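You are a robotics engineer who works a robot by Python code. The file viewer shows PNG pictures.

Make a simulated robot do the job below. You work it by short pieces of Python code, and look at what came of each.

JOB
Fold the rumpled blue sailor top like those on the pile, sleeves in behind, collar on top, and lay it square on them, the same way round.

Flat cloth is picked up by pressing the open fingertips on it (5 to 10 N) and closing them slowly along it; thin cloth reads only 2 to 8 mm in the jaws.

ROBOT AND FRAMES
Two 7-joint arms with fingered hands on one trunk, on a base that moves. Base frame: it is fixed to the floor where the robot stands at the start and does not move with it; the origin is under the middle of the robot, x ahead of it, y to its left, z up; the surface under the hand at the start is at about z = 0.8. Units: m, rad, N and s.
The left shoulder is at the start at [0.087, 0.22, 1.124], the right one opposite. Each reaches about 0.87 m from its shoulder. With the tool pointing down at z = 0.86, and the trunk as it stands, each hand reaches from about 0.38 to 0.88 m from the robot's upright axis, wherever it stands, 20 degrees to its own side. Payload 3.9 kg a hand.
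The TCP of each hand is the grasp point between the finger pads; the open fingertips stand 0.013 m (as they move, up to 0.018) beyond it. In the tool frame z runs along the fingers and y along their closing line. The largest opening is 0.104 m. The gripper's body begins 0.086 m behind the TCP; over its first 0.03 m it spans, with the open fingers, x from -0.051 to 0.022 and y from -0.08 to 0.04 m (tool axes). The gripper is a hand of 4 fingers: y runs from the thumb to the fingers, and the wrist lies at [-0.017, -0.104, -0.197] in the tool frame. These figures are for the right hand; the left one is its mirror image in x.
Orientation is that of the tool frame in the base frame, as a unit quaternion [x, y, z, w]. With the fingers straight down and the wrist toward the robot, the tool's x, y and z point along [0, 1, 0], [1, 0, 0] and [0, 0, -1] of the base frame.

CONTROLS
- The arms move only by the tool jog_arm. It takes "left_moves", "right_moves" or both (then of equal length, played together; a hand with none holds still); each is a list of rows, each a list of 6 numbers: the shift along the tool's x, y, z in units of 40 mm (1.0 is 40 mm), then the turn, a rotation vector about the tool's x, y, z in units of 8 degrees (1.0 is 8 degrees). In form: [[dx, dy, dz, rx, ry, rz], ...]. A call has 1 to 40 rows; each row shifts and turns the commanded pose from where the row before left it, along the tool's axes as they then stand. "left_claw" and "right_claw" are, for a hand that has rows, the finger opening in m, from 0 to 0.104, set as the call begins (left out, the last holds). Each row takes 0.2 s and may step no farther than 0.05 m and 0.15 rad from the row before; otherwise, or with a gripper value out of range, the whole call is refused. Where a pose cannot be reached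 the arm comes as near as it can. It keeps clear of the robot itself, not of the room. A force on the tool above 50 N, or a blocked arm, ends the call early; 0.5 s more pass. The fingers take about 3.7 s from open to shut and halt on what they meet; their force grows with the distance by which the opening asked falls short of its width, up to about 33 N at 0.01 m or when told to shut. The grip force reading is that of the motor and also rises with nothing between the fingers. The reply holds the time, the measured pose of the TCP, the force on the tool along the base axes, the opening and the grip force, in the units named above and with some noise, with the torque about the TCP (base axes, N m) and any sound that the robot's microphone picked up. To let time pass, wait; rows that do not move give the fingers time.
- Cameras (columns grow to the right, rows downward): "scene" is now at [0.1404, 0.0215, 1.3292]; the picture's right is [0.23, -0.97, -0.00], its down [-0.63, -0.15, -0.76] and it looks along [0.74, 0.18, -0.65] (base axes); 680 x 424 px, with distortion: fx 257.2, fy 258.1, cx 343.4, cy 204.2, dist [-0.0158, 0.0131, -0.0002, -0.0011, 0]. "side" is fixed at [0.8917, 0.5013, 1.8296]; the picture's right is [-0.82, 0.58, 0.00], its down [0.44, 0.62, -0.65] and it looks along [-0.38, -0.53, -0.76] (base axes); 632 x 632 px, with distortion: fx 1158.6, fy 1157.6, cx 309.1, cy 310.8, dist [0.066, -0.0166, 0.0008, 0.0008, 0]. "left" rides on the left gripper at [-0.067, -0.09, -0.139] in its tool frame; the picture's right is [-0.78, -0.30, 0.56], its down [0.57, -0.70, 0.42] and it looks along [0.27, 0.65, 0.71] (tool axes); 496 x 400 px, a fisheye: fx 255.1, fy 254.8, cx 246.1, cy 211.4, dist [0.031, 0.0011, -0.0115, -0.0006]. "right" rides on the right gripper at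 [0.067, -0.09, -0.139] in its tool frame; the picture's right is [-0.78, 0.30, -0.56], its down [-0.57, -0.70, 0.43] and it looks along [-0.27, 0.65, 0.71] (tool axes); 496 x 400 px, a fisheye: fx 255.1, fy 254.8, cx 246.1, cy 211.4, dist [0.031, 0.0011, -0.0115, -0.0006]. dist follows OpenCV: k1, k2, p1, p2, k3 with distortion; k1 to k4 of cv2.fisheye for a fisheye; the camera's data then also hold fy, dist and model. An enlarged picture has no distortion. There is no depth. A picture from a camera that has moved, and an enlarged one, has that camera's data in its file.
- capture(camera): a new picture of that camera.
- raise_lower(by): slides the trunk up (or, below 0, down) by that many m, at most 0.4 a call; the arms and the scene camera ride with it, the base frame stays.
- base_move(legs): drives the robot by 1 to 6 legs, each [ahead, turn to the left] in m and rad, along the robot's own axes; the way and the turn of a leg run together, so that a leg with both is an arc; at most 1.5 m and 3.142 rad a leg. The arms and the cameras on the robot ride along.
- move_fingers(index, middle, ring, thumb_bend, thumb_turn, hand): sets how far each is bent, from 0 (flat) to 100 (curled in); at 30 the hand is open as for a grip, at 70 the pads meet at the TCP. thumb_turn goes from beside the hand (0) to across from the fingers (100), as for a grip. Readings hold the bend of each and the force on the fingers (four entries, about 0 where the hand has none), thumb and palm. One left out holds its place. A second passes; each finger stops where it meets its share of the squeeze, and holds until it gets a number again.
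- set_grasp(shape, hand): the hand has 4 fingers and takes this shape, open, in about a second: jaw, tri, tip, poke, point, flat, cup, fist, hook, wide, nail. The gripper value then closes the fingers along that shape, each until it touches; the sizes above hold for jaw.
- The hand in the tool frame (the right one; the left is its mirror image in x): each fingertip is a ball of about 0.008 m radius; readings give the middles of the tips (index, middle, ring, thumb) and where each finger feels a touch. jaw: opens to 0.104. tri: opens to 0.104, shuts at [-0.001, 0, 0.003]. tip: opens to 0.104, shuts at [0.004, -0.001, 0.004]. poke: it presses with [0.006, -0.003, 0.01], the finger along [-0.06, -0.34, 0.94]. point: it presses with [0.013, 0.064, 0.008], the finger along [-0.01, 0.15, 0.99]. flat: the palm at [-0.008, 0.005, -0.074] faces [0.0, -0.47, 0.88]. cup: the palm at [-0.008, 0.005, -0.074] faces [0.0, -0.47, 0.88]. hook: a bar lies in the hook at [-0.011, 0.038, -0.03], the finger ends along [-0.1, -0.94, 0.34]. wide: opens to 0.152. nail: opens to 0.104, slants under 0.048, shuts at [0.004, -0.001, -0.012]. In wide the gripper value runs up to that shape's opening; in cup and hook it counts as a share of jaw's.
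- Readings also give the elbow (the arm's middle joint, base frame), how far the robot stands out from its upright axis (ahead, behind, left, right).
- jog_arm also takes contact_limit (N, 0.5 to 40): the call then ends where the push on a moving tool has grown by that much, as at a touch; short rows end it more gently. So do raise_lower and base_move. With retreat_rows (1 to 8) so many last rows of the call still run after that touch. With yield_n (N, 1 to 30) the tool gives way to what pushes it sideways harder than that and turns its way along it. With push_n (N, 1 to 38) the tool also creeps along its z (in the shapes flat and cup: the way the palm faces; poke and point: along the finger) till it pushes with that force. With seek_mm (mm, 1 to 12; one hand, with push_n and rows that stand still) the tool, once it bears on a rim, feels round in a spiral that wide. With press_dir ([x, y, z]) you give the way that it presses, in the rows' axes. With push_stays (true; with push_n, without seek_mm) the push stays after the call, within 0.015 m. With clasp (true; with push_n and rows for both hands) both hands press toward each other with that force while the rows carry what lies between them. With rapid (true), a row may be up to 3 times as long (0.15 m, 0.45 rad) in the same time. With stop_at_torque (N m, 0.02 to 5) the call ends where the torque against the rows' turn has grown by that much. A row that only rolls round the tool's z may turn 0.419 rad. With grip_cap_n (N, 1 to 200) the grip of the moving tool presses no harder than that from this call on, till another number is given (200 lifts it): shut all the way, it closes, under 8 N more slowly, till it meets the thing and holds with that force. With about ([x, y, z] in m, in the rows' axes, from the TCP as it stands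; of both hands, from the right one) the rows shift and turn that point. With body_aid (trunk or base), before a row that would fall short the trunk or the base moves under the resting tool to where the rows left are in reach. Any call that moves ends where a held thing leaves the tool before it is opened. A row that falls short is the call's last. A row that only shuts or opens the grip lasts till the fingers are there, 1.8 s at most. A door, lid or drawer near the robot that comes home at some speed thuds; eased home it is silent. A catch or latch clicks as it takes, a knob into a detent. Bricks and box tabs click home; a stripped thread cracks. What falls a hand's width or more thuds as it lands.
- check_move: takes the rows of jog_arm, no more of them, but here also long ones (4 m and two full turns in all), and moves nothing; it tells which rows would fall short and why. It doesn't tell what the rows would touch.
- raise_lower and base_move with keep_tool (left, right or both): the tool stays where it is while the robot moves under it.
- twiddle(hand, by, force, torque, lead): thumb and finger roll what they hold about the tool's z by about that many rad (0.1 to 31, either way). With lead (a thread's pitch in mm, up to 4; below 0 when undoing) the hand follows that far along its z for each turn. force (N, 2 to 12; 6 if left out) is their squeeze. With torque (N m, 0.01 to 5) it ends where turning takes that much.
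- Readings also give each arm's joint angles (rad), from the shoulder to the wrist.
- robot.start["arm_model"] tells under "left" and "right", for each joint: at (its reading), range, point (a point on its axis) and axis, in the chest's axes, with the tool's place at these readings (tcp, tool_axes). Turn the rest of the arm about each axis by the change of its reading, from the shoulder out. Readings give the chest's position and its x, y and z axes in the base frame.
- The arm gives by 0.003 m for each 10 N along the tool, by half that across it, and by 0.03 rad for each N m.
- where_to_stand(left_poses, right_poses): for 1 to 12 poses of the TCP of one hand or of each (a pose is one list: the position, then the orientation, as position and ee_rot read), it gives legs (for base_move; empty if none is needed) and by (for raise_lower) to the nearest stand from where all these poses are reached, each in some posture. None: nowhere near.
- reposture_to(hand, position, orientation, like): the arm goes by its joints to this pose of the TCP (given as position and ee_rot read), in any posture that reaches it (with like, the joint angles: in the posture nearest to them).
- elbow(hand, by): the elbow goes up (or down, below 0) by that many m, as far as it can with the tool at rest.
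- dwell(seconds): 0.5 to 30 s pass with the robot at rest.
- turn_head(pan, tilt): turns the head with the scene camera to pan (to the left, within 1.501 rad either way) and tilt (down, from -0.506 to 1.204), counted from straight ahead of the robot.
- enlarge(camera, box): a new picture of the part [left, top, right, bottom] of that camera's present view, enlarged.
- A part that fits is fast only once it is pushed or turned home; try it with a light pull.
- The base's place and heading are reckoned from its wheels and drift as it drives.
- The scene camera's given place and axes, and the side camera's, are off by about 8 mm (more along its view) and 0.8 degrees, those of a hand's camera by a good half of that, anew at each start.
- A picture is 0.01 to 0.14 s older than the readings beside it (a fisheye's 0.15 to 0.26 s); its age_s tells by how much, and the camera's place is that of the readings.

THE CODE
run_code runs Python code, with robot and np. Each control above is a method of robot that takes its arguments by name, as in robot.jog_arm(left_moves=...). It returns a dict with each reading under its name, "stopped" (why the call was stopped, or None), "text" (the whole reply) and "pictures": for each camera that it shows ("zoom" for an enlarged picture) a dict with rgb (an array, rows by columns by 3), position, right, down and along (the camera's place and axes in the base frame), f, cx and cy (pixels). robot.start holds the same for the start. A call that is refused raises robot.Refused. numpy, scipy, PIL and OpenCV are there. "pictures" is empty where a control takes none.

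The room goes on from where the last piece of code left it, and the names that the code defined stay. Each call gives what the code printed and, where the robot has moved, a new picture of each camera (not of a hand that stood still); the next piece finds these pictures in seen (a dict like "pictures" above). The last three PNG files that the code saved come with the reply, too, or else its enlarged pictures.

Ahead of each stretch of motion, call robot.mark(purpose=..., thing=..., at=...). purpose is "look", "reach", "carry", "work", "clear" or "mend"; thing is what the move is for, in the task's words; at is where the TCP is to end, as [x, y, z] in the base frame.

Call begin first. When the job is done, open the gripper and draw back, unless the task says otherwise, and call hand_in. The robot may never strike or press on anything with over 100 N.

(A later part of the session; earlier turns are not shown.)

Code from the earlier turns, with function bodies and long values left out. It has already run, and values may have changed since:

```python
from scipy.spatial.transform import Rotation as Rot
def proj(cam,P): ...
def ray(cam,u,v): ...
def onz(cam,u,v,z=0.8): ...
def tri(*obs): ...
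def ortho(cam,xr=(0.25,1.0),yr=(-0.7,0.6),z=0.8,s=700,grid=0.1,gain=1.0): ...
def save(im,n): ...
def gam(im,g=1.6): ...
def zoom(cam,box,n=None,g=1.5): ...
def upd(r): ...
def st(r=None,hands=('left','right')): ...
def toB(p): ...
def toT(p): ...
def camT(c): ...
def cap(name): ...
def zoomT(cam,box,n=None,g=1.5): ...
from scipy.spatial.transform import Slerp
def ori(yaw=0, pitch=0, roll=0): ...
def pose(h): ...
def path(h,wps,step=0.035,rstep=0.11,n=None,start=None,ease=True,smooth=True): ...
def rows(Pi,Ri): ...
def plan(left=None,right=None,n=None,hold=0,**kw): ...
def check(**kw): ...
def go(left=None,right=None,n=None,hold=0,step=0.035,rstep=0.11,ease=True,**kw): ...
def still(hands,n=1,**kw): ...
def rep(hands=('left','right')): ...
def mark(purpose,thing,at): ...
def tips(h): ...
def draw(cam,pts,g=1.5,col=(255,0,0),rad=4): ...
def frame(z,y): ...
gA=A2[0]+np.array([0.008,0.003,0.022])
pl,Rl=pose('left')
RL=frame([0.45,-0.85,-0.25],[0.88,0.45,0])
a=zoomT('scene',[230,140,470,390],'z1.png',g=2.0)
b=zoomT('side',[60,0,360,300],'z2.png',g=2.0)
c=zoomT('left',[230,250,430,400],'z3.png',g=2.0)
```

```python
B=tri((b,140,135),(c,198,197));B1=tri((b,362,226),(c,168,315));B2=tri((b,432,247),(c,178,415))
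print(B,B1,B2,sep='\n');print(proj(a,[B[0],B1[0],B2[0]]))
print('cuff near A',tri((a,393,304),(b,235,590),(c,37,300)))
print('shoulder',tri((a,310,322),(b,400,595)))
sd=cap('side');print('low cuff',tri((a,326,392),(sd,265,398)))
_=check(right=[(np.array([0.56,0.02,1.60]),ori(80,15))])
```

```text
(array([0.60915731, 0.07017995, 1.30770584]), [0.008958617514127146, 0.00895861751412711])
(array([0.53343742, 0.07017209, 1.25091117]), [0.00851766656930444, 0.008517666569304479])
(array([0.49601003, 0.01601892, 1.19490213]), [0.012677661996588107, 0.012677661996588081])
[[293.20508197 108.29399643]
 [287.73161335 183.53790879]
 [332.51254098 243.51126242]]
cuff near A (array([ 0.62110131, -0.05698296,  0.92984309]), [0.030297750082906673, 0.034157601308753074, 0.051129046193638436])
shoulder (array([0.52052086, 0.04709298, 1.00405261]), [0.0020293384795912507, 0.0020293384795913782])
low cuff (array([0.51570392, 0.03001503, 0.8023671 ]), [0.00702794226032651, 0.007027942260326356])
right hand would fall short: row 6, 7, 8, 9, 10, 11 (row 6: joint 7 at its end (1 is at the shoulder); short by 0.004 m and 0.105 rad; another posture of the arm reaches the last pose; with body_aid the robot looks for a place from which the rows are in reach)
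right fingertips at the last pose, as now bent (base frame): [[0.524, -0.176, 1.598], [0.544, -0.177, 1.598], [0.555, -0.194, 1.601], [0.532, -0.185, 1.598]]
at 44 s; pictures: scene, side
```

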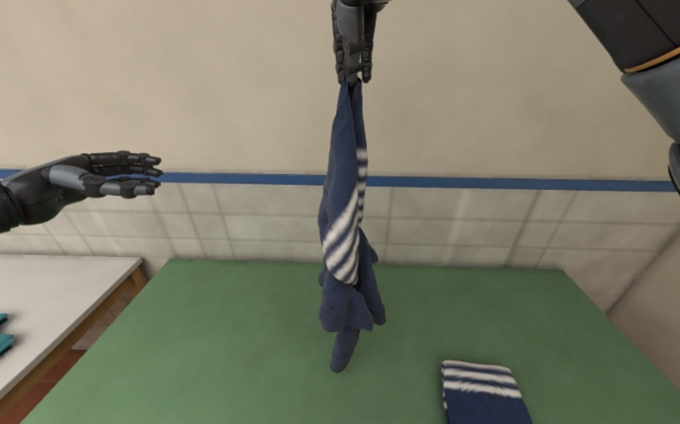

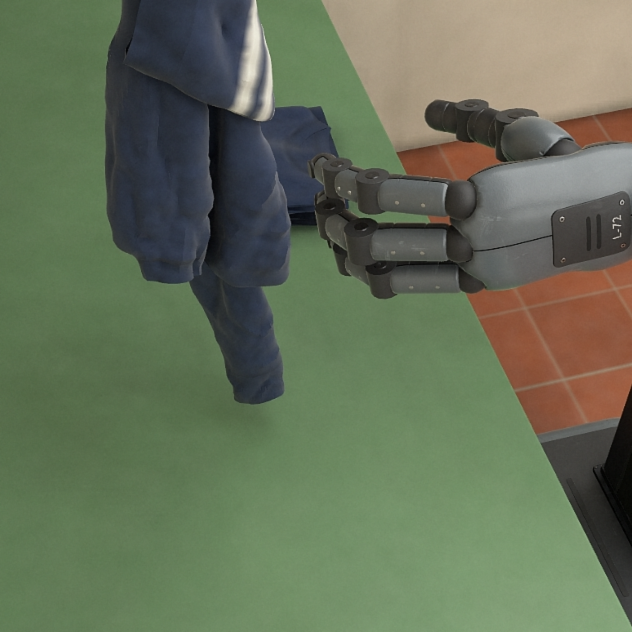

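```python
for yaw,pit,p in [(70,35,[0.54,0.05,1.60]),(75,45,[0.54,0.06,1.60]),(85,50,[0.52,0.08,1.60]),(65,25,[0.52,0.05,1.58]),(90,60,[0.52,0.08,1.60])]:
    print(yaw,pit,p);r=robot.check_move(**plan(right=[(np.array(p),ori(yaw,pit))]));print('  ',r['text'].split('\n')[0])
for zz in [(-0.3,-0.95,0),(-0.2,-0.95,-0.2),(0,-1,0)]:
    Rq=frame(zz,[1,0,0]);r=robot.check_move(**plan(left=[(np.array([0.52,0.12,1.36]),Rq)]));print(zz,r['text'].split('\n')[0])
```

```text
70 35 [0.54, 0.05, 1.6]
   right hand would fall short: row 7, 8, 9, 10 (row 7: joint 7 at its end (1 is at the shoulder); short by 0.003 m and 0.052 rad; another posture of the arm reaches the last pose; with body_aid the robot looks for a place from which the rows are in reach)
75 45 [0.54, 0.06, 1.6]
   right hand would fall short: row 9, 10, 11, 12 (row 9: joint 7 at its end (1 is at the shoulder); short by 0.005 m and 0.105 rad; another posture of the arm reaches the last pose; with body_aid the robot looks for a place from which the rows are in reach)
85 50 [0.52, 0.08, 1.6]
   right hand would fall short: row 9, 10, 11, 12, 13, 14 (row 9: joint 7 at its end (1 is at the shoulder); short by 0.007 m and 0.105 rad; another posture of the arm reaches the last pose; with body_aid the robot looks for a place from which the rows are in reach)
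65 25 [0.52, 0.05, 1.58]
   right hand would fall short: row 8, 9 (row 8: joint 7 at its end (1 is at the shoulder); short by 0.006 m and 0.105 rad; another posture of the arm reaches the last pose; with body_aid the robot looks for a place from which the rows are in reach)
90 60 [0.52, 0.08, 1.6]
   right hand would fall short: row 9, 10, 11, 12, 13, 14, 15 (row 9: joint 7 at its end (1 is at the shoulder); short by 0.003 m and 0.052 rad; another posture of the arm reaches the last pose; with body_aid the robot looks for a place from which the rows are in reach)
(-0.3, -0.95, 0) every row is in reach
(-0.2, -0.95, -0.2) every row is in reach
(0, -1, 0) every row is in reach
at 44 s; pictures: scene, side
```

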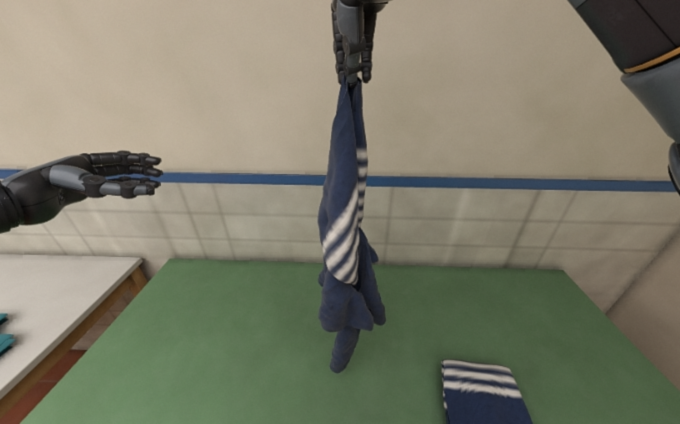

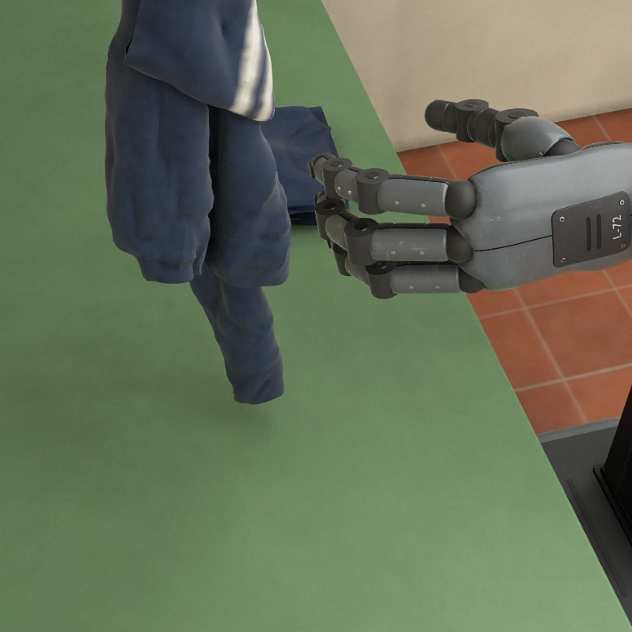

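```python
RB_=frame([-0.68,-0.72,-0.1],[0.72,-0.68,0])
pre=np.array([0.60,0.20,1.385])
L=[(np.array([0.58,0.29,1.40]),frame([-0.2,-0.97,-0.15],[1,-0.2,0])),(pre,RB_)]
Rr=[(np.array([0.50,0.05,1.60]),ori(42,15))]
r=check(left=L+[pre+0.13*RB_[:,2]],right=Rr)
if 'every row is in reach' in r['text']:
    mark('reach','second hem corner of the top',[0.52,0.117,1.37])
    go(left=L,right=Rr,step=0.03,rstep=0.1,hold=5,left_claw=0.06)
    a=zoomT('scene',[200,60,440,260],'z1.png',g=2.0)
    c=zoomT('left',[180,160,420,400],'z3.png',g=2.0)
```

```text
every row is in reach
left fingertips at the last pose, as now bent (base frame): [[0.529, -0.122, 1.383], [0.531, -0.122, 1.361], [0.536, -0.119, 1.34], [0.493, -0.043, 1.372]]
right fingertips at the last pose, as now bent (base frame): [[0.482, -0.124, 1.598], [0.497, -0.137, 1.598], [0.495, -0.157, 1.601], [0.483, -0.136, 1.598]]
t 48.6 stopped None
  left [0.5993 0.1992 1.3852] z [-0.68 -0.72 -0.1 ] y [ 0.73 -0.69 -0.  ] F [-0.1 -0.   0. ] w 0.0598 gf 0.0 ff [0.0, 0.0, 0.0, 0.1, 0.0, 0.0] j [ 0.98  0.61  0.2   1.06  2.01 -1.86  0.53] elb [0.33 0.35 1.27]
  right [0.5    0.0498 1.6006] z [ 0.19  0.17 -0.97] y [0.72 0.65 0.26] F [-0.1  0.2 -1.2] w 0.0 gf 32.7 ff [0.0, 0.0, 0.0, 0.0, 0.0, 0.0] j [ 1.88  0.77 -0.64  1.28 -1.63  1.55 -2.85] elb [ 0.33 -0.3   1.52]
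at 49 s; pictures: scene, right, left, side, z1.png, z3.png
```

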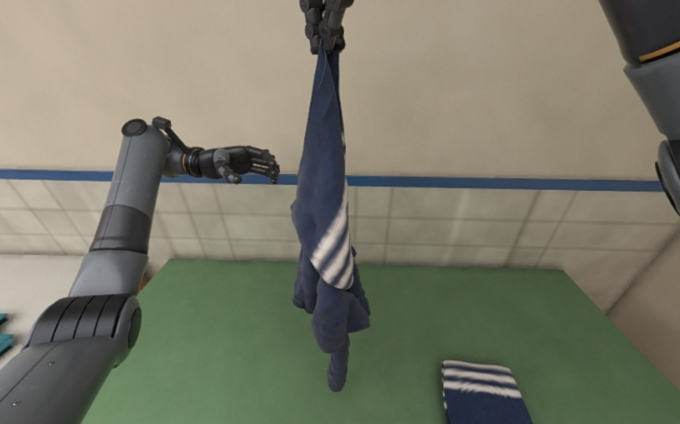

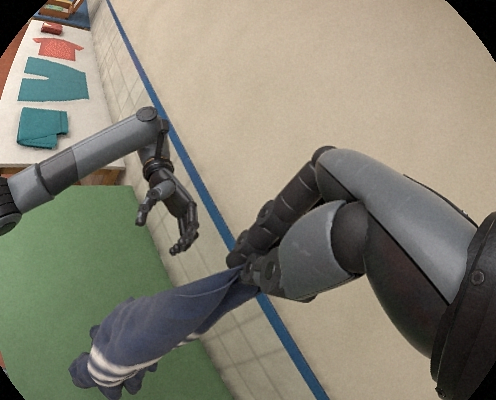

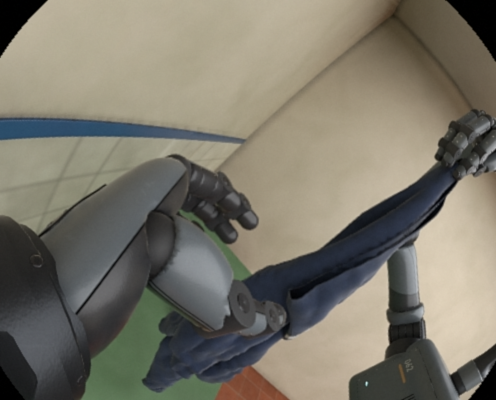

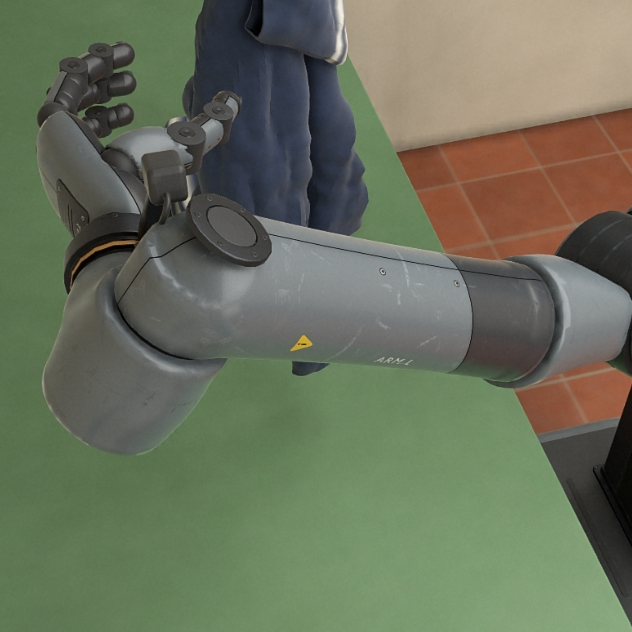

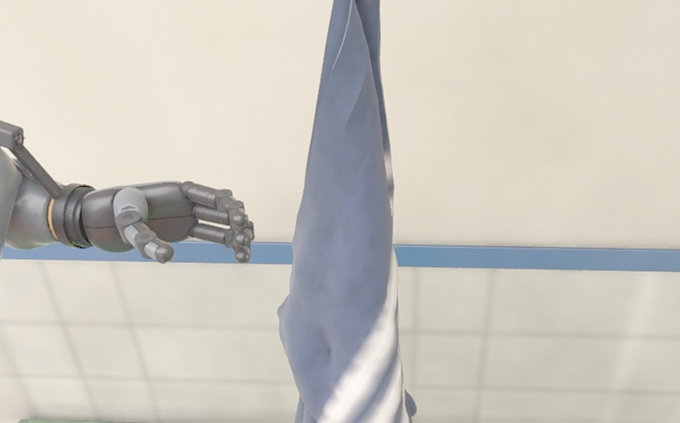

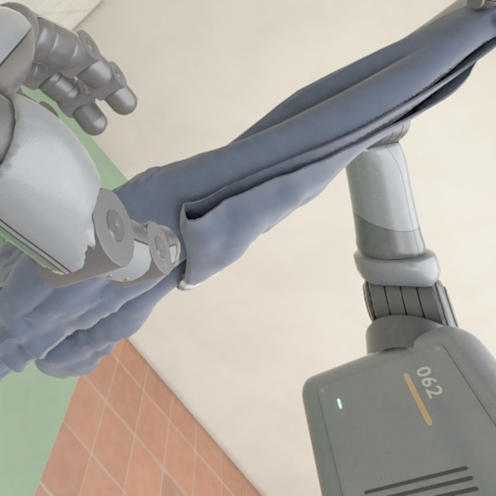

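```python
a=zoomT('scene',[215,135,335,235]);c=zoomT('left',[220,200,380,360]);b=zoomT('side',[80,0,340,130]);d=zoomT('right',[90,200,250,360])
B=np.array([0.52,0.117,1.348])
pts=np.vstack([B,tips('left')])
save(draw(a,pts,g=2),'z1.png');save(draw(c,pts,g=2),'z2.png');save(draw(b,pts,g=2),'z3.png')
```

```text
at 49 s; pictures: z1.png, z2.png, z3.png
```

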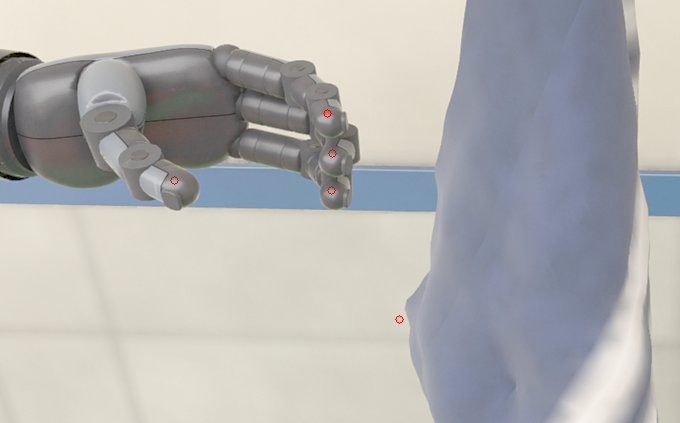

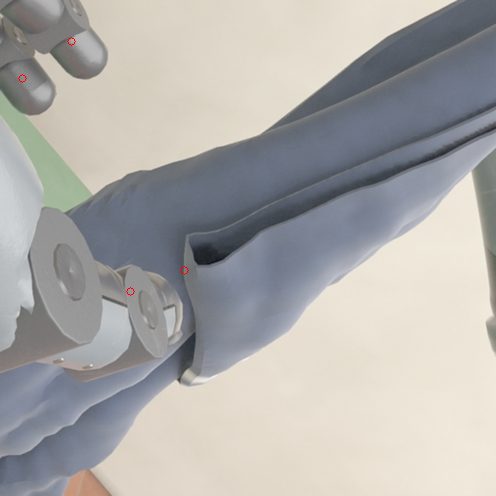

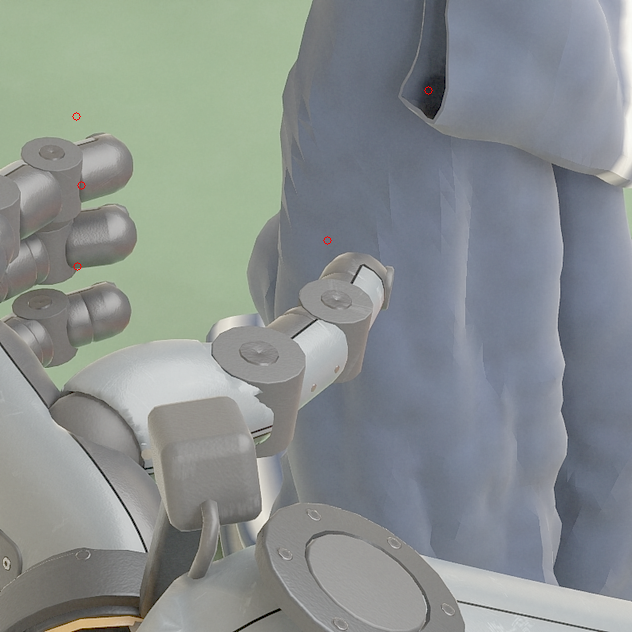

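```python
Bt=tri((c,192,250),(a,406,302),(b,392,65));print(Bt)
B1=tri((c,197,379),(b,560,127));print(B1)
Hm=tri((c,300,200),(a,435,200));print(Hm)
B=Bt[0];dv=B1[0]-B;dv[2]=0;dv/=np.linalg.norm(dv);print(dv)
zz=dv+np.array([-0.68,-0.72,0]);zz/=np.linalg.norm(zz)
RB2=frame([zz[0],zz[1],-0.1],[-zz[1],zz[0],0])
gB=B+0.019*dv+np.array([0,0,0.016])+0.003*RB2[:,1]*(-1);print(gB)
mark('reach','second hem corner of the top',gB)
go(left=[(gB-0.05*RB2[:,2],RB2),gB],step=0.025)
c=zoomT('left',[180,170,360,350]);save(draw(c,[gB],g=2),'z1.png')
b=zoomT('side',[130,0,390,130]);save(draw(b,[gB],g=2),'z2.png')
```

```text
(array([0.52632758, 0.11417236, 1.35468704]), [0.0021067109493340948, 0.002073687984965158, 0.003360664609993392])
(array([0.47884719, 0.11565557, 1.32259117]), [0.003736519015362879, 0.003736519015362726])
(array([0.51300383, 0.0971861 , 1.40296062]), [0.003553558513131621, 0.003553558513131516])
[-0.99951244  0.03122318  0.        ]
[0.50619853 0.11754125 1.37068704]
t 51.5 stopped None
  left [0.5066 0.1182 1.3704] z [-0.92 -0.37 -0.1 ] y [ 0.38 -0.93 -0.  ] F [ 0.1 -0.2 -0.1] w 0.0598 gf 0.1 ff [0.1, 0.0, 0.1, 0.0, 0.0, 0.0] j [ 0.91  0.64 -0.12  1.29  2.4  -1.88  0.52] elb [0.32 0.35 1.26]
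at 52 s; pictures: scene, left, side, z1.png, z2.png
```

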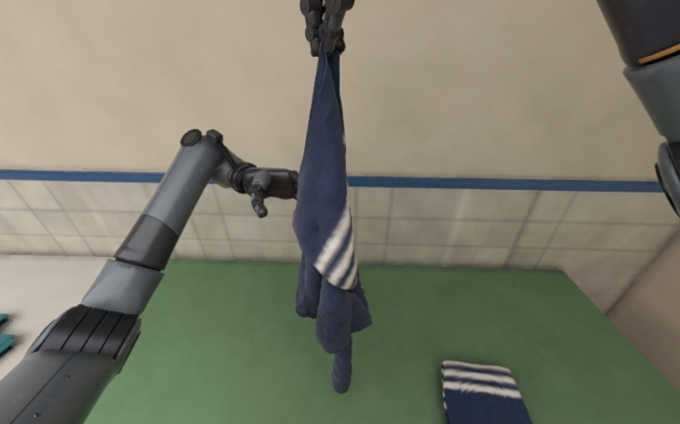

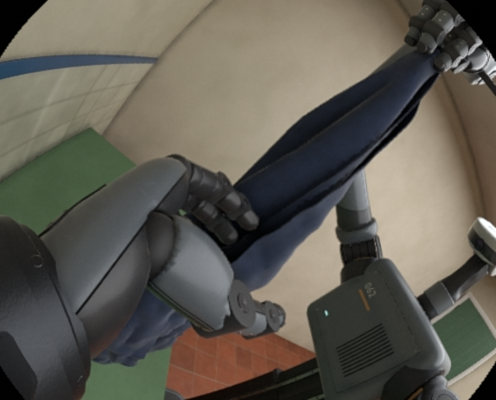

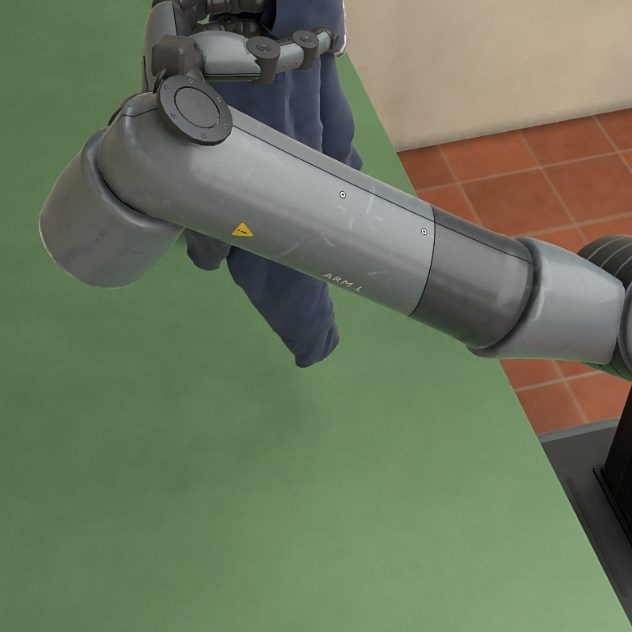

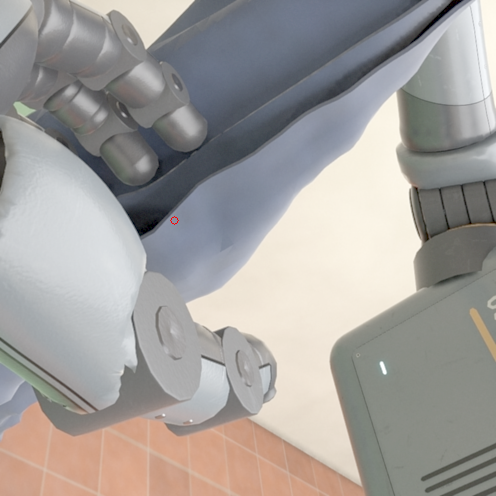

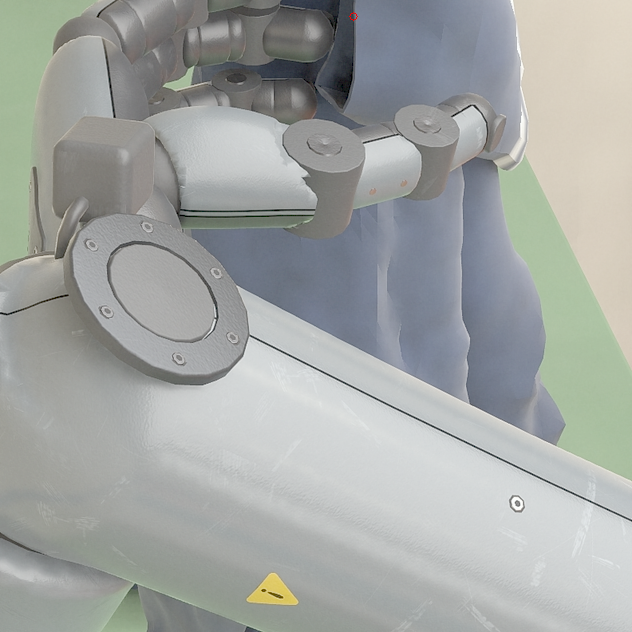

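```python
gB2=gB+0.008*RB2[:,2]+0.004*RB2[:,1]+np.array([0,0,-0.003])
mark('reach','second hem corner of the top',gB2)
go(left=[gB2],n=2)
still(['left'],2,left_claw=0.0)
c=zoomT('left',[180,170,360,350],'z1.png',g=2)
b=zoomT('side',[130,0,390,130],'z2.png',g=2)
```

```text
t 52.6 stopped None
  left [0.4992 0.1111 1.3673] z [-0.92 -0.37 -0.1 ] y [ 0.37 -0.93 -0.01] F [-0.1 -0.4  0.3] w 0.0598 gf 0.0 ff [0.0, 0.1, 0.1, 0.0, 0.1, 0.1] j [ 0.89  0.64 -0.13  1.34  2.4  -1.85  0.52] elb [0.32 0.35 1.25]
t 56.0 stopped None
  left [0.4996 0.1115 1.3672] z [-0.92 -0.37 -0.1 ] y [ 0.38 -0.93 -0.  ] F [-0.1 -0.4  0.2] w 0.0 gf 32.6 ff [0.0, 0.0, 0.1, 0.0, 0.1, 0.0] j [ 0.89  0.64 -0.13  1.33  2.4  -1.85  0.52] elb [0.32 0.35 1.25]
at 56 s; pictures: scene, left, side, z1.png, z2.png
```

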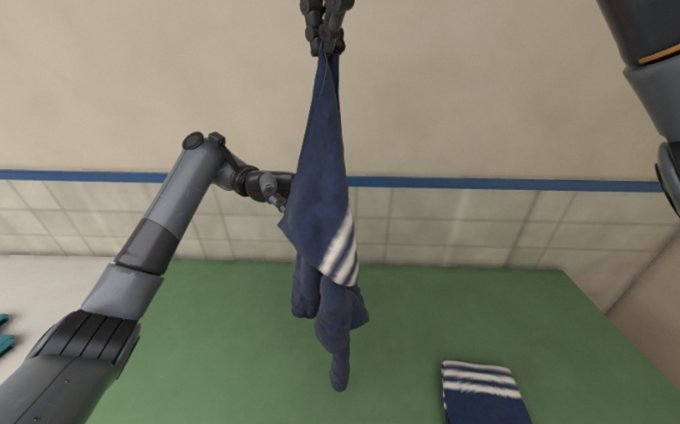

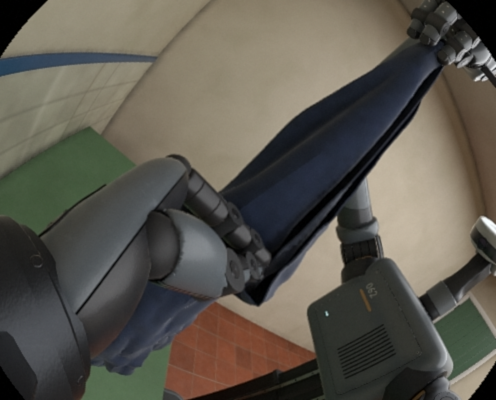

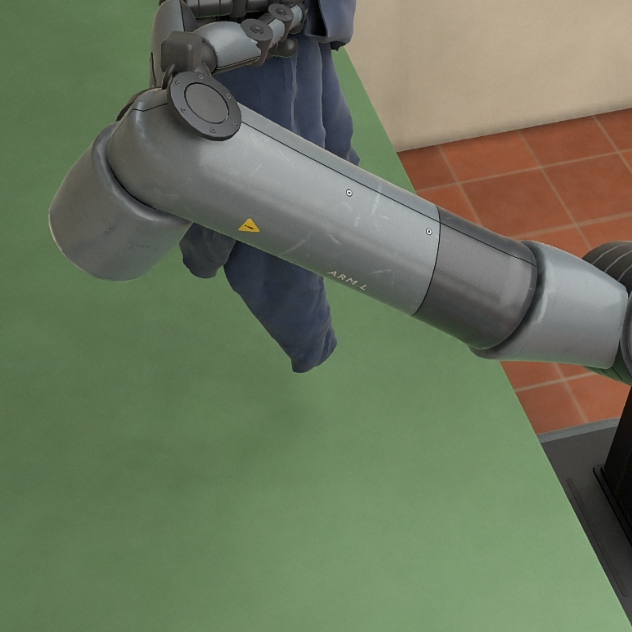

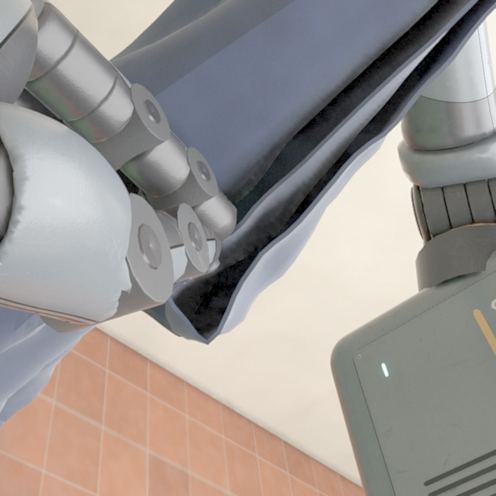

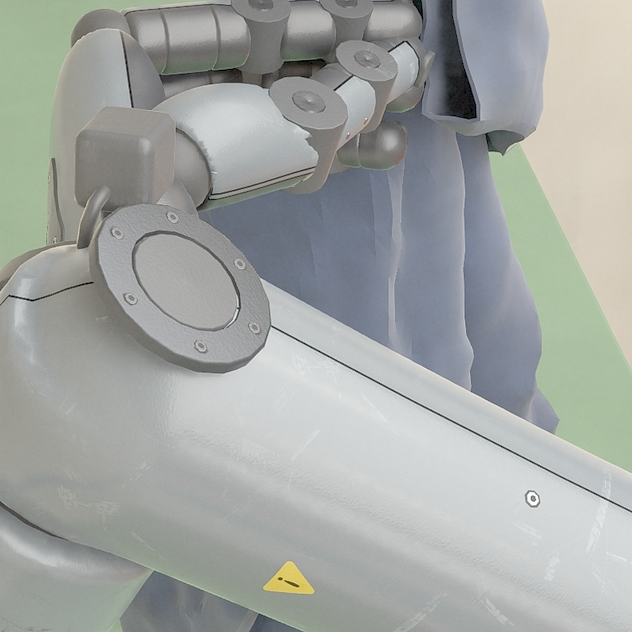

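```python
p,R=pose('left')
RB3=frame([-0.72,-0.68,-0.1],[0.68,-0.72,0])
mark('mend','second hem corner, missed by the first pinch',p+[0.045,0.055,0])
go(left=[(p+[0.045,0.055,0.0],RB3)],step=0.02,hold=7,left_claw=0.055)
a=zoomT('scene',[215,135,335,235]);c=zoomT('left',[200,190,360,350]);b=zoomT('side',[130,0,390,130])
pts=np.vstack([B,tips('left')])
save(draw(a,pts,g=2),'z1.png');save(draw(c,pts,g=2),'z2.png');save(draw(b,pts,g=2),'z3.png')
```

```text
t 59.2 stopped None
  left [0.5442 0.167  1.3666] z [-0.72 -0.68 -0.1 ] y [ 0.69 -0.73  0.  ] F [ 0.  -0.4 -0.2] w 0.0546 gf 0.1 ff [0.1, 0.1, 0.0, 0.1, 0.0, 0.0] j [ 0.76  0.77 -0.01  1.39  2.31 -1.66  0.52] elb [0.29 0.39 1.25]
at 60 s; pictures: scene, left, side, z1.png, z2.png, z3.png
```

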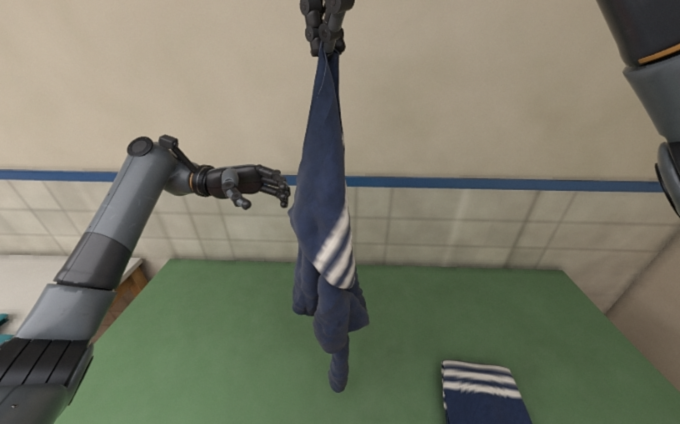

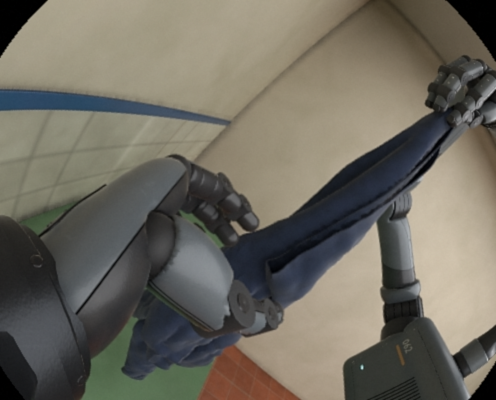

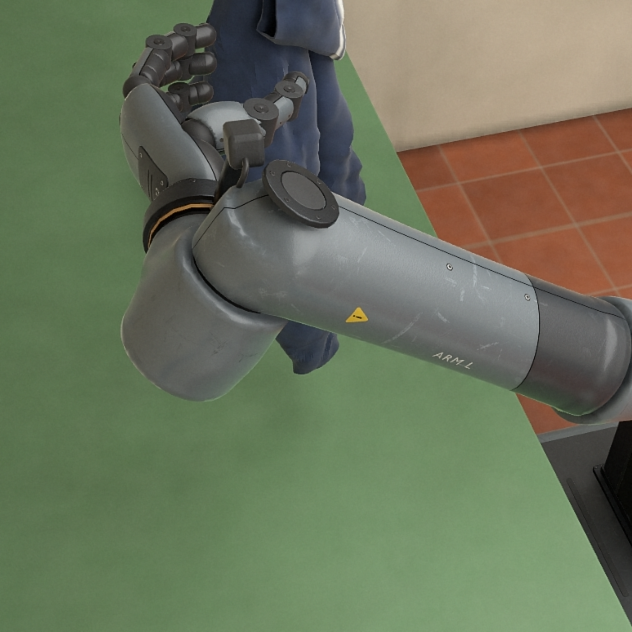

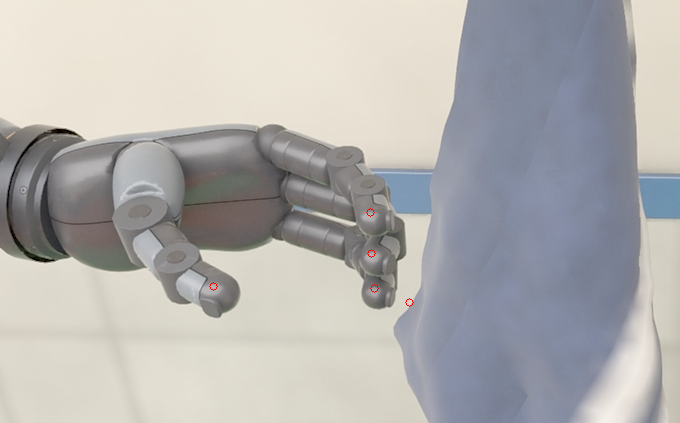

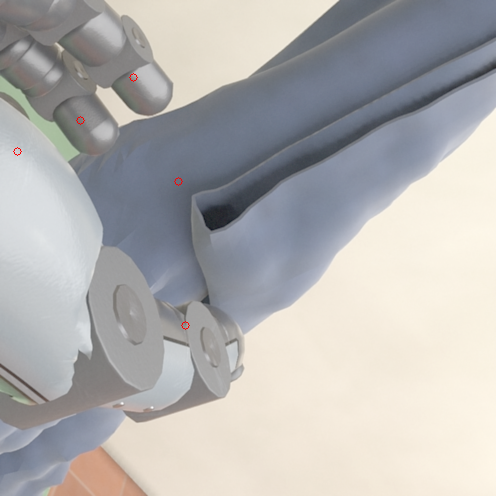

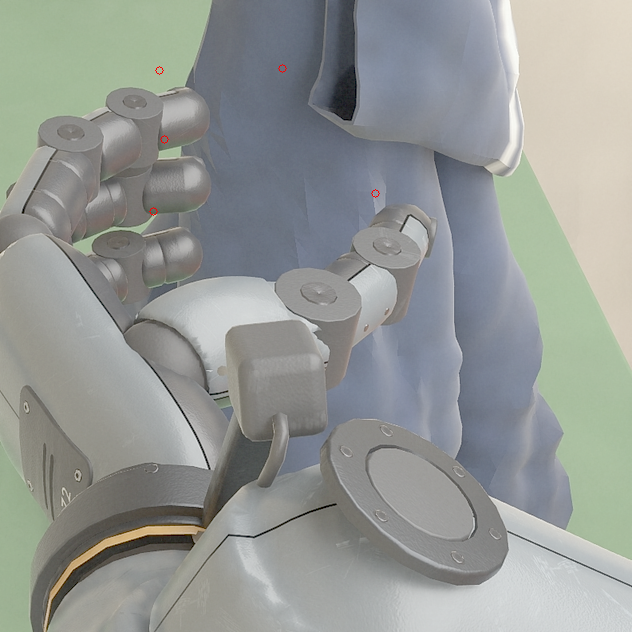

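```python
Bt=tri((c,203,213),(a,394,319),(b,305,70));print(Bt)
a5=zoomT('scene',[260,180,380,300],'z1.png',g=2)
b5=zoomT('side',[240,0,360,100],'z2.png',g=2)
print(a5['f'],b5['f'],b['f'])
```

```text
(array([0.51643643, 0.11755702, 1.35439254]), [0.003204490477771861, 0.0013906254386132633, 0.003927130359983434])
908.4 6113.7 2822.5
at 60 s; pictures: z1.png, z2.png
```

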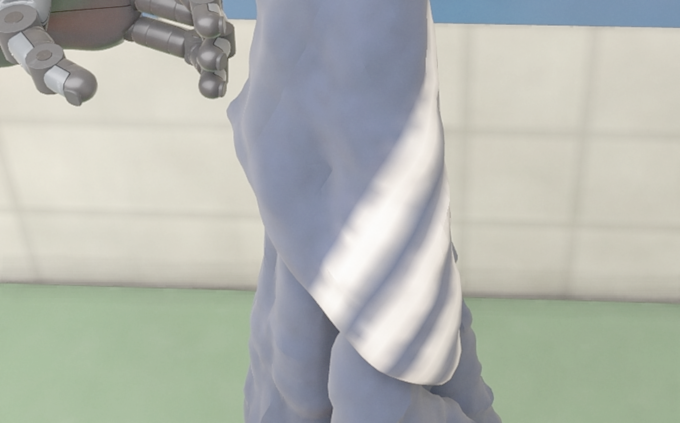

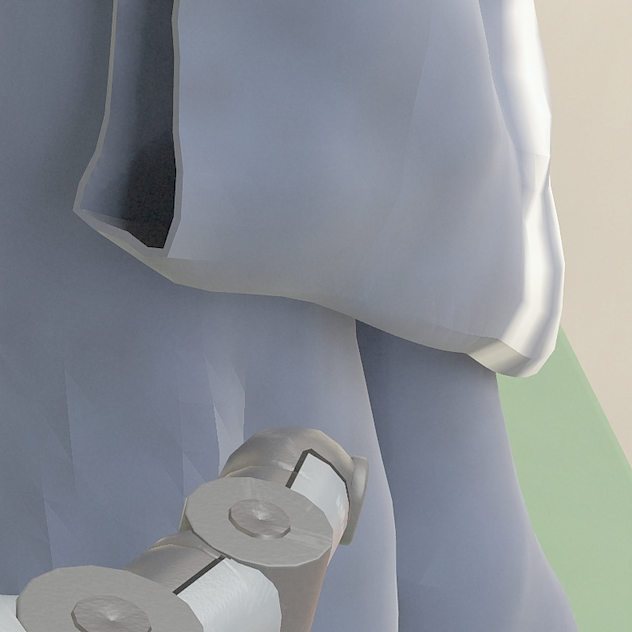

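```python
B=Bt[0]
B1=tri((a5,309,288),(b5,472-54,352-97));print(B1)
dv=B1[0]-B;dv[2]=0;dv/=np.linalg.norm(dv);print(dv)
RB2=frame([dv[0],dv[1],-0.15],[-dv[1],dv[0],0])
gB=B+0.030*dv+np.array([0,0,0.010]);print(gB)
mark('mend','second hem corner of the top',gB)
go(left=[(gB-0.05*RB2[:,2],RB2),gB],step=0.02)
c=zoomT('left',[180,170,360,350]);save(draw(c,[gB],g=2),'z1.png')
b=zoomT('side',[170,0,390,110]);save(draw(b,[gB],g=2),'z2.png')
a=zoomT('scene',[215,135,335,235],'z3.png',g=2)
```

```text
(array([0.46027456, 0.07122136, 1.29136835]), [0.0020100348306137878, 0.0020100348306140506])
[-0.77135897 -0.63640029  0.        ]
[0.49329567 0.09846501 1.36439254]
t 61.5 stopped None
  left [0.4938 0.0975 1.365 ] z [-0.76 -0.63 -0.15] y [ 0.64 -0.77  0.01] F [0.1 0.  0. ] w 0.0546 gf 0.0 ff [0.1, 0.1, 0.0, 0.1, 0.1, 0.0] j [ 0.68  0.75 -0.07  1.68  2.3  -1.51  0.58] elb [0.27 0.39 1.23]
at 62 s; pictures: scene, left, side, z1.png, z2.png, z3.png
```

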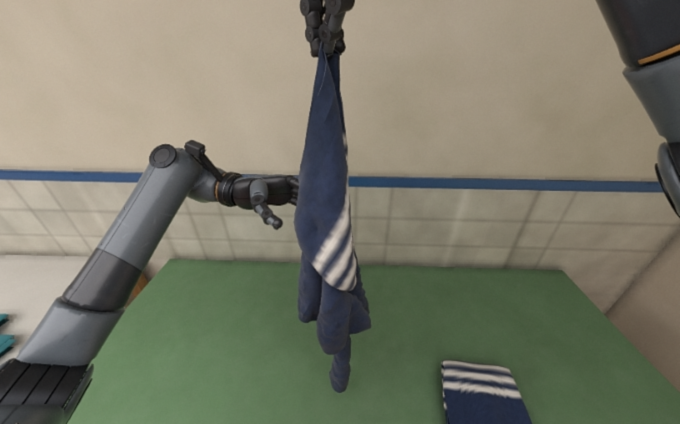

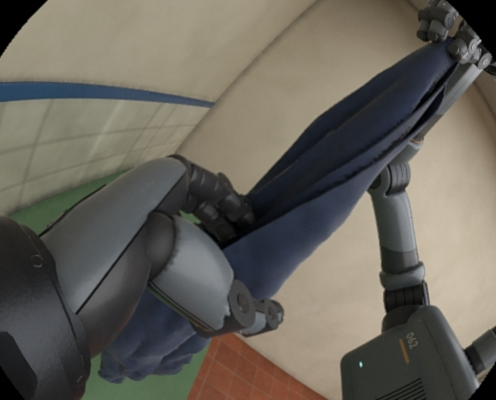

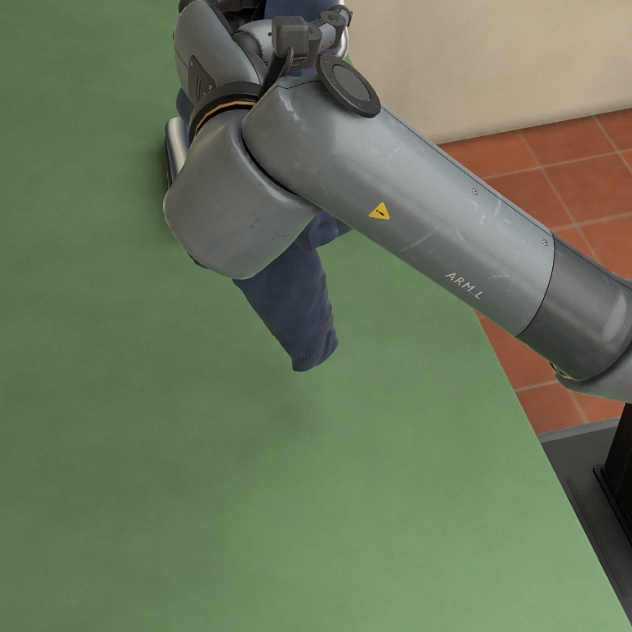

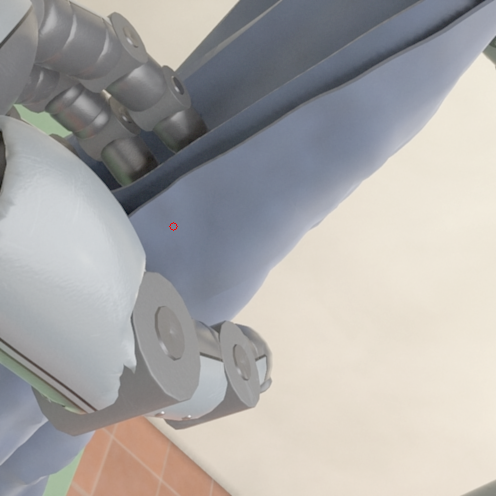

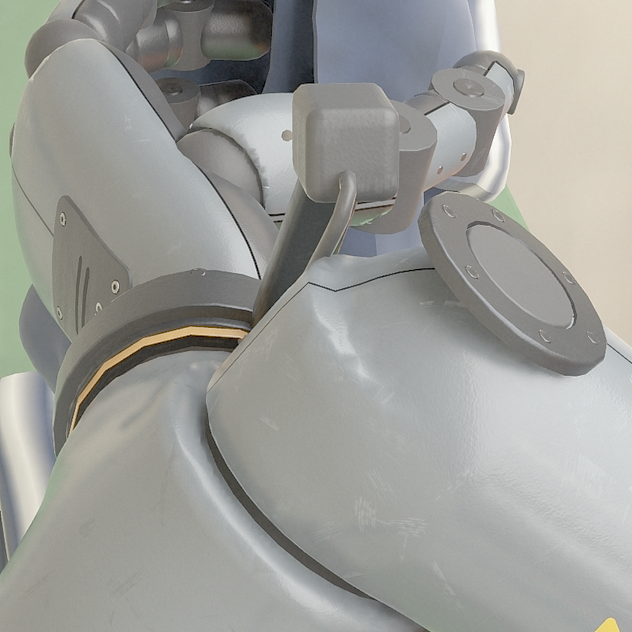

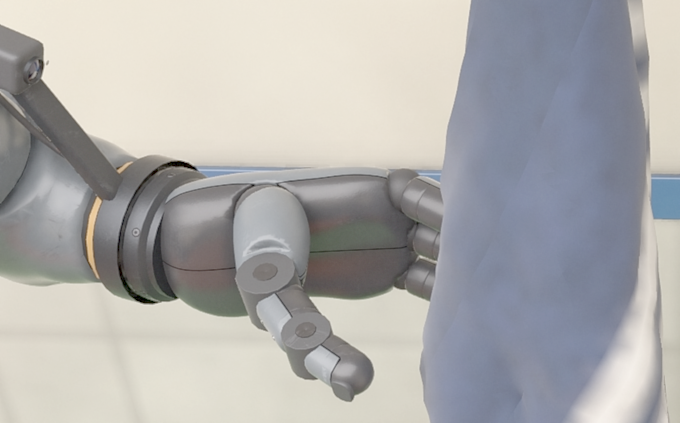

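```python
go(left=[gB+0.011*RB2[:,1]+0.003*RB2[:,2]],n=9,ease=False,hold=5,left_claw=0.0)
c=zoomT('left',[180,170,360,350],'z1.png',g=2)
a=zoomT('scene',[215,135,335,235],'z3.png',g=2)
```

```text
t 67.5 stopped None
  left [0.4981 0.0888 1.3631] z [-0.76 -0.63 -0.15] y [ 0.64 -0.77  0.01] F [ 0.  -0.3  0.2] w 0.0 gf 33.1 ff [0.1, 0.1, 0.1, 0.1, 0.1, 0.0] j [ 0.7   0.74 -0.09  1.67  2.28 -1.5   0.58] elb [0.28 0.39 1.23]
at 68 s; pictures: scene, left, side, z1.png, z3.png
```

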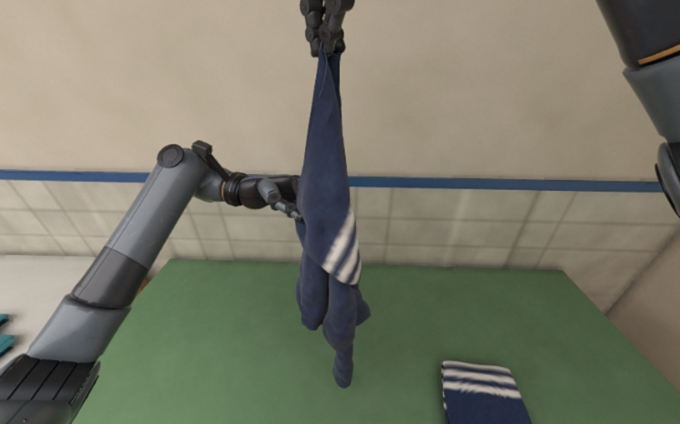

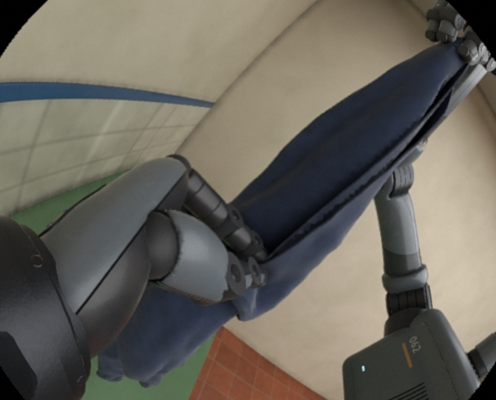

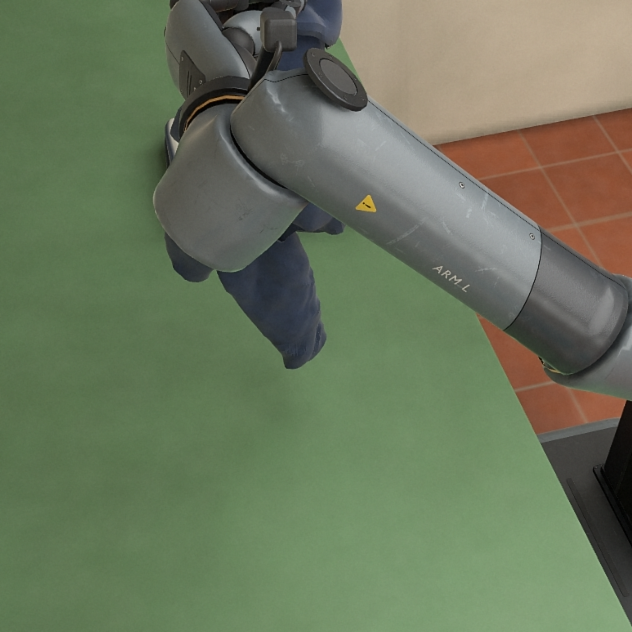

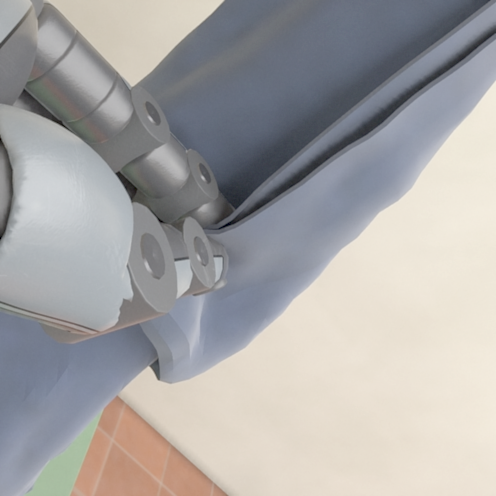

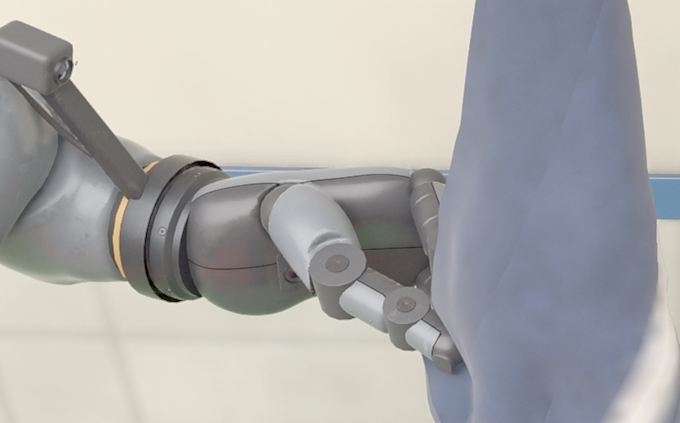

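```python
pl,Rl=pose('left');pr,Rr=pose('right')
ple=np.array([0.60,0.19,1.55]);pre_=np.array([0.60,-0.045,1.55])
Rle=ori(-5,20);Rre=ori(5,20)
L=[];Rw=[]
a0=np.arctan2(pr[2]-pl[2],pl[1]-pr[1])
for t in np.linspace(0,1,6)[1:]:
    q=pr+(pre_-pr)*t;an=a0*(1-t);d=0.236-0.02*np.sin(np.pi*t)
    L.append((q+np.array([0,d*np.cos(an),-d*np.sin(an)]),Slerp([0,1],Rot.from_matrix([Rl,Rle]))(t).as_matrix()))
    Rw.append((q,Slerp([0,1],Rot.from_matrix([Rr,Rre]))(t).as_matrix()))
r=check(left=L,right=Rw)
if 'every row is in reach' in r['text']:
    mark('work','spread the top by its hem corners',ple)
    go(left=L,right=Rw,step=0.03,rstep=0.11,hold=5)
    a=zoomT('scene',[150,60,490,424],'z3.png',g=2)
```

```text
every row is in reach
left fingertips at the last pose, as now bent (base frame): [[0.63, -0.043, 1.548], [0.638, -0.026, 1.547], [0.642, -0.008, 1.549], [0.626, -0.031, 1.546]]
right fingertips at the last pose, as now bent (base frame): [[0.546, -0.247, 1.547], [0.551, -0.267, 1.547], [0.536, -0.282, 1.55], [0.54, -0.258, 1.547]]
t 73.9 stopped None
  left [0.6009 0.1907 1.5503] z [ 0.33 -0.03 -0.94] y [ 0.94 -0.09  0.34] F [-0.2 -0.2 -0.7] w 0.0 gf 33.3 ff [0.1, 0.1, 0.0, 0.0, 0.1, 0.1] j [ 1.45  1.16 -0.52  1.86  1.16 -1.62  0.79] elb [0.29 0.42 1.44]
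  right [ 0.5994 -0.0446  1.5498] z [ 0.34  0.03 -0.94] y [0.94 0.08 0.34] F [-0.3  0.4 -0.5] w 0.0 gf 33.3 ff [0.1, 0.0, 0.1, 0.0, 0.0, 0.1] j [ 1.82  0.93 -0.8   1.42 -2.    1.57 -2.41] elb [ 0.32 -0.34  1.51]
at 74 s; pictures: scene, right, left, side, z3.png
```

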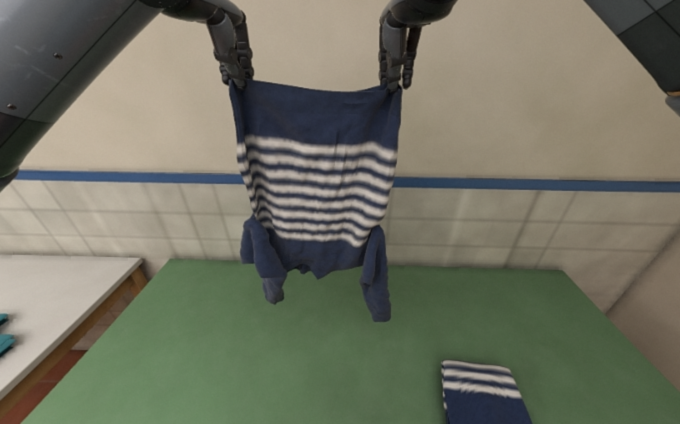

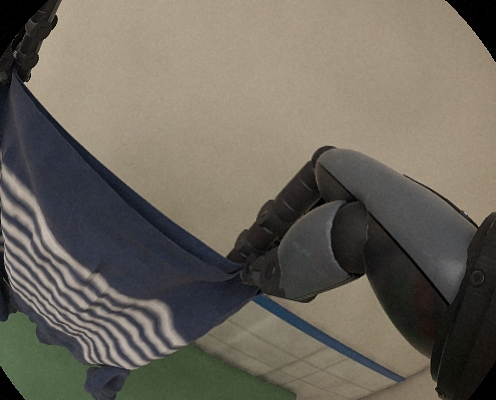

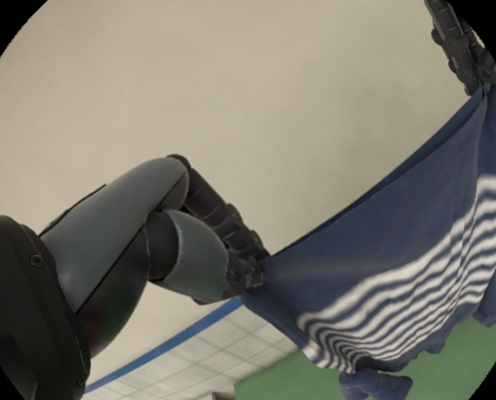

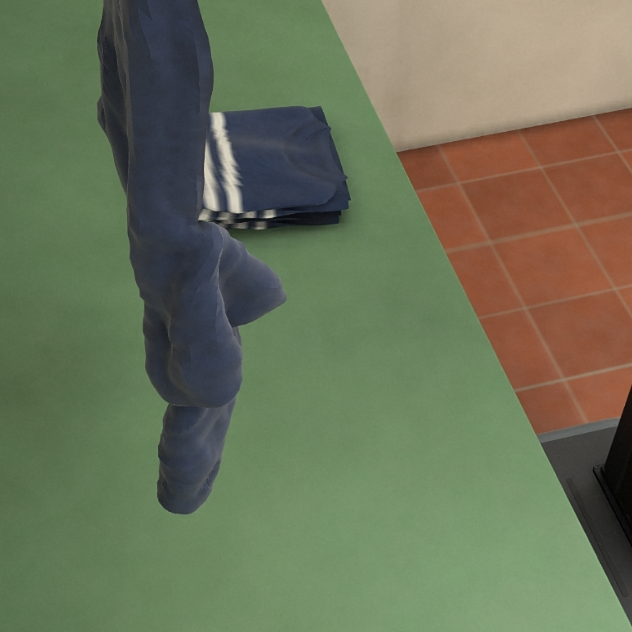

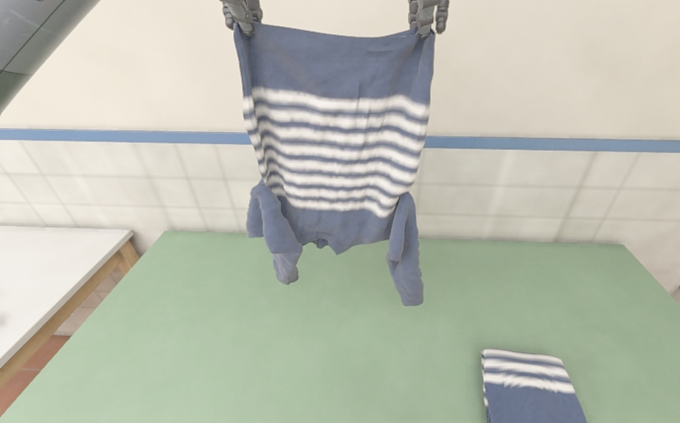

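```python
a=zoomT('scene',[235,205,405,325],'z1.png',g=2.2)
a2=zoomT('scene',[270,235,360,290],'z2.png',g=2.4)
c=zoomT('left',[330,290,496,400],'z3.png',g=2.2)
```

```text
at 77 s; pictures: z1.png, z2.png, z3.png
```

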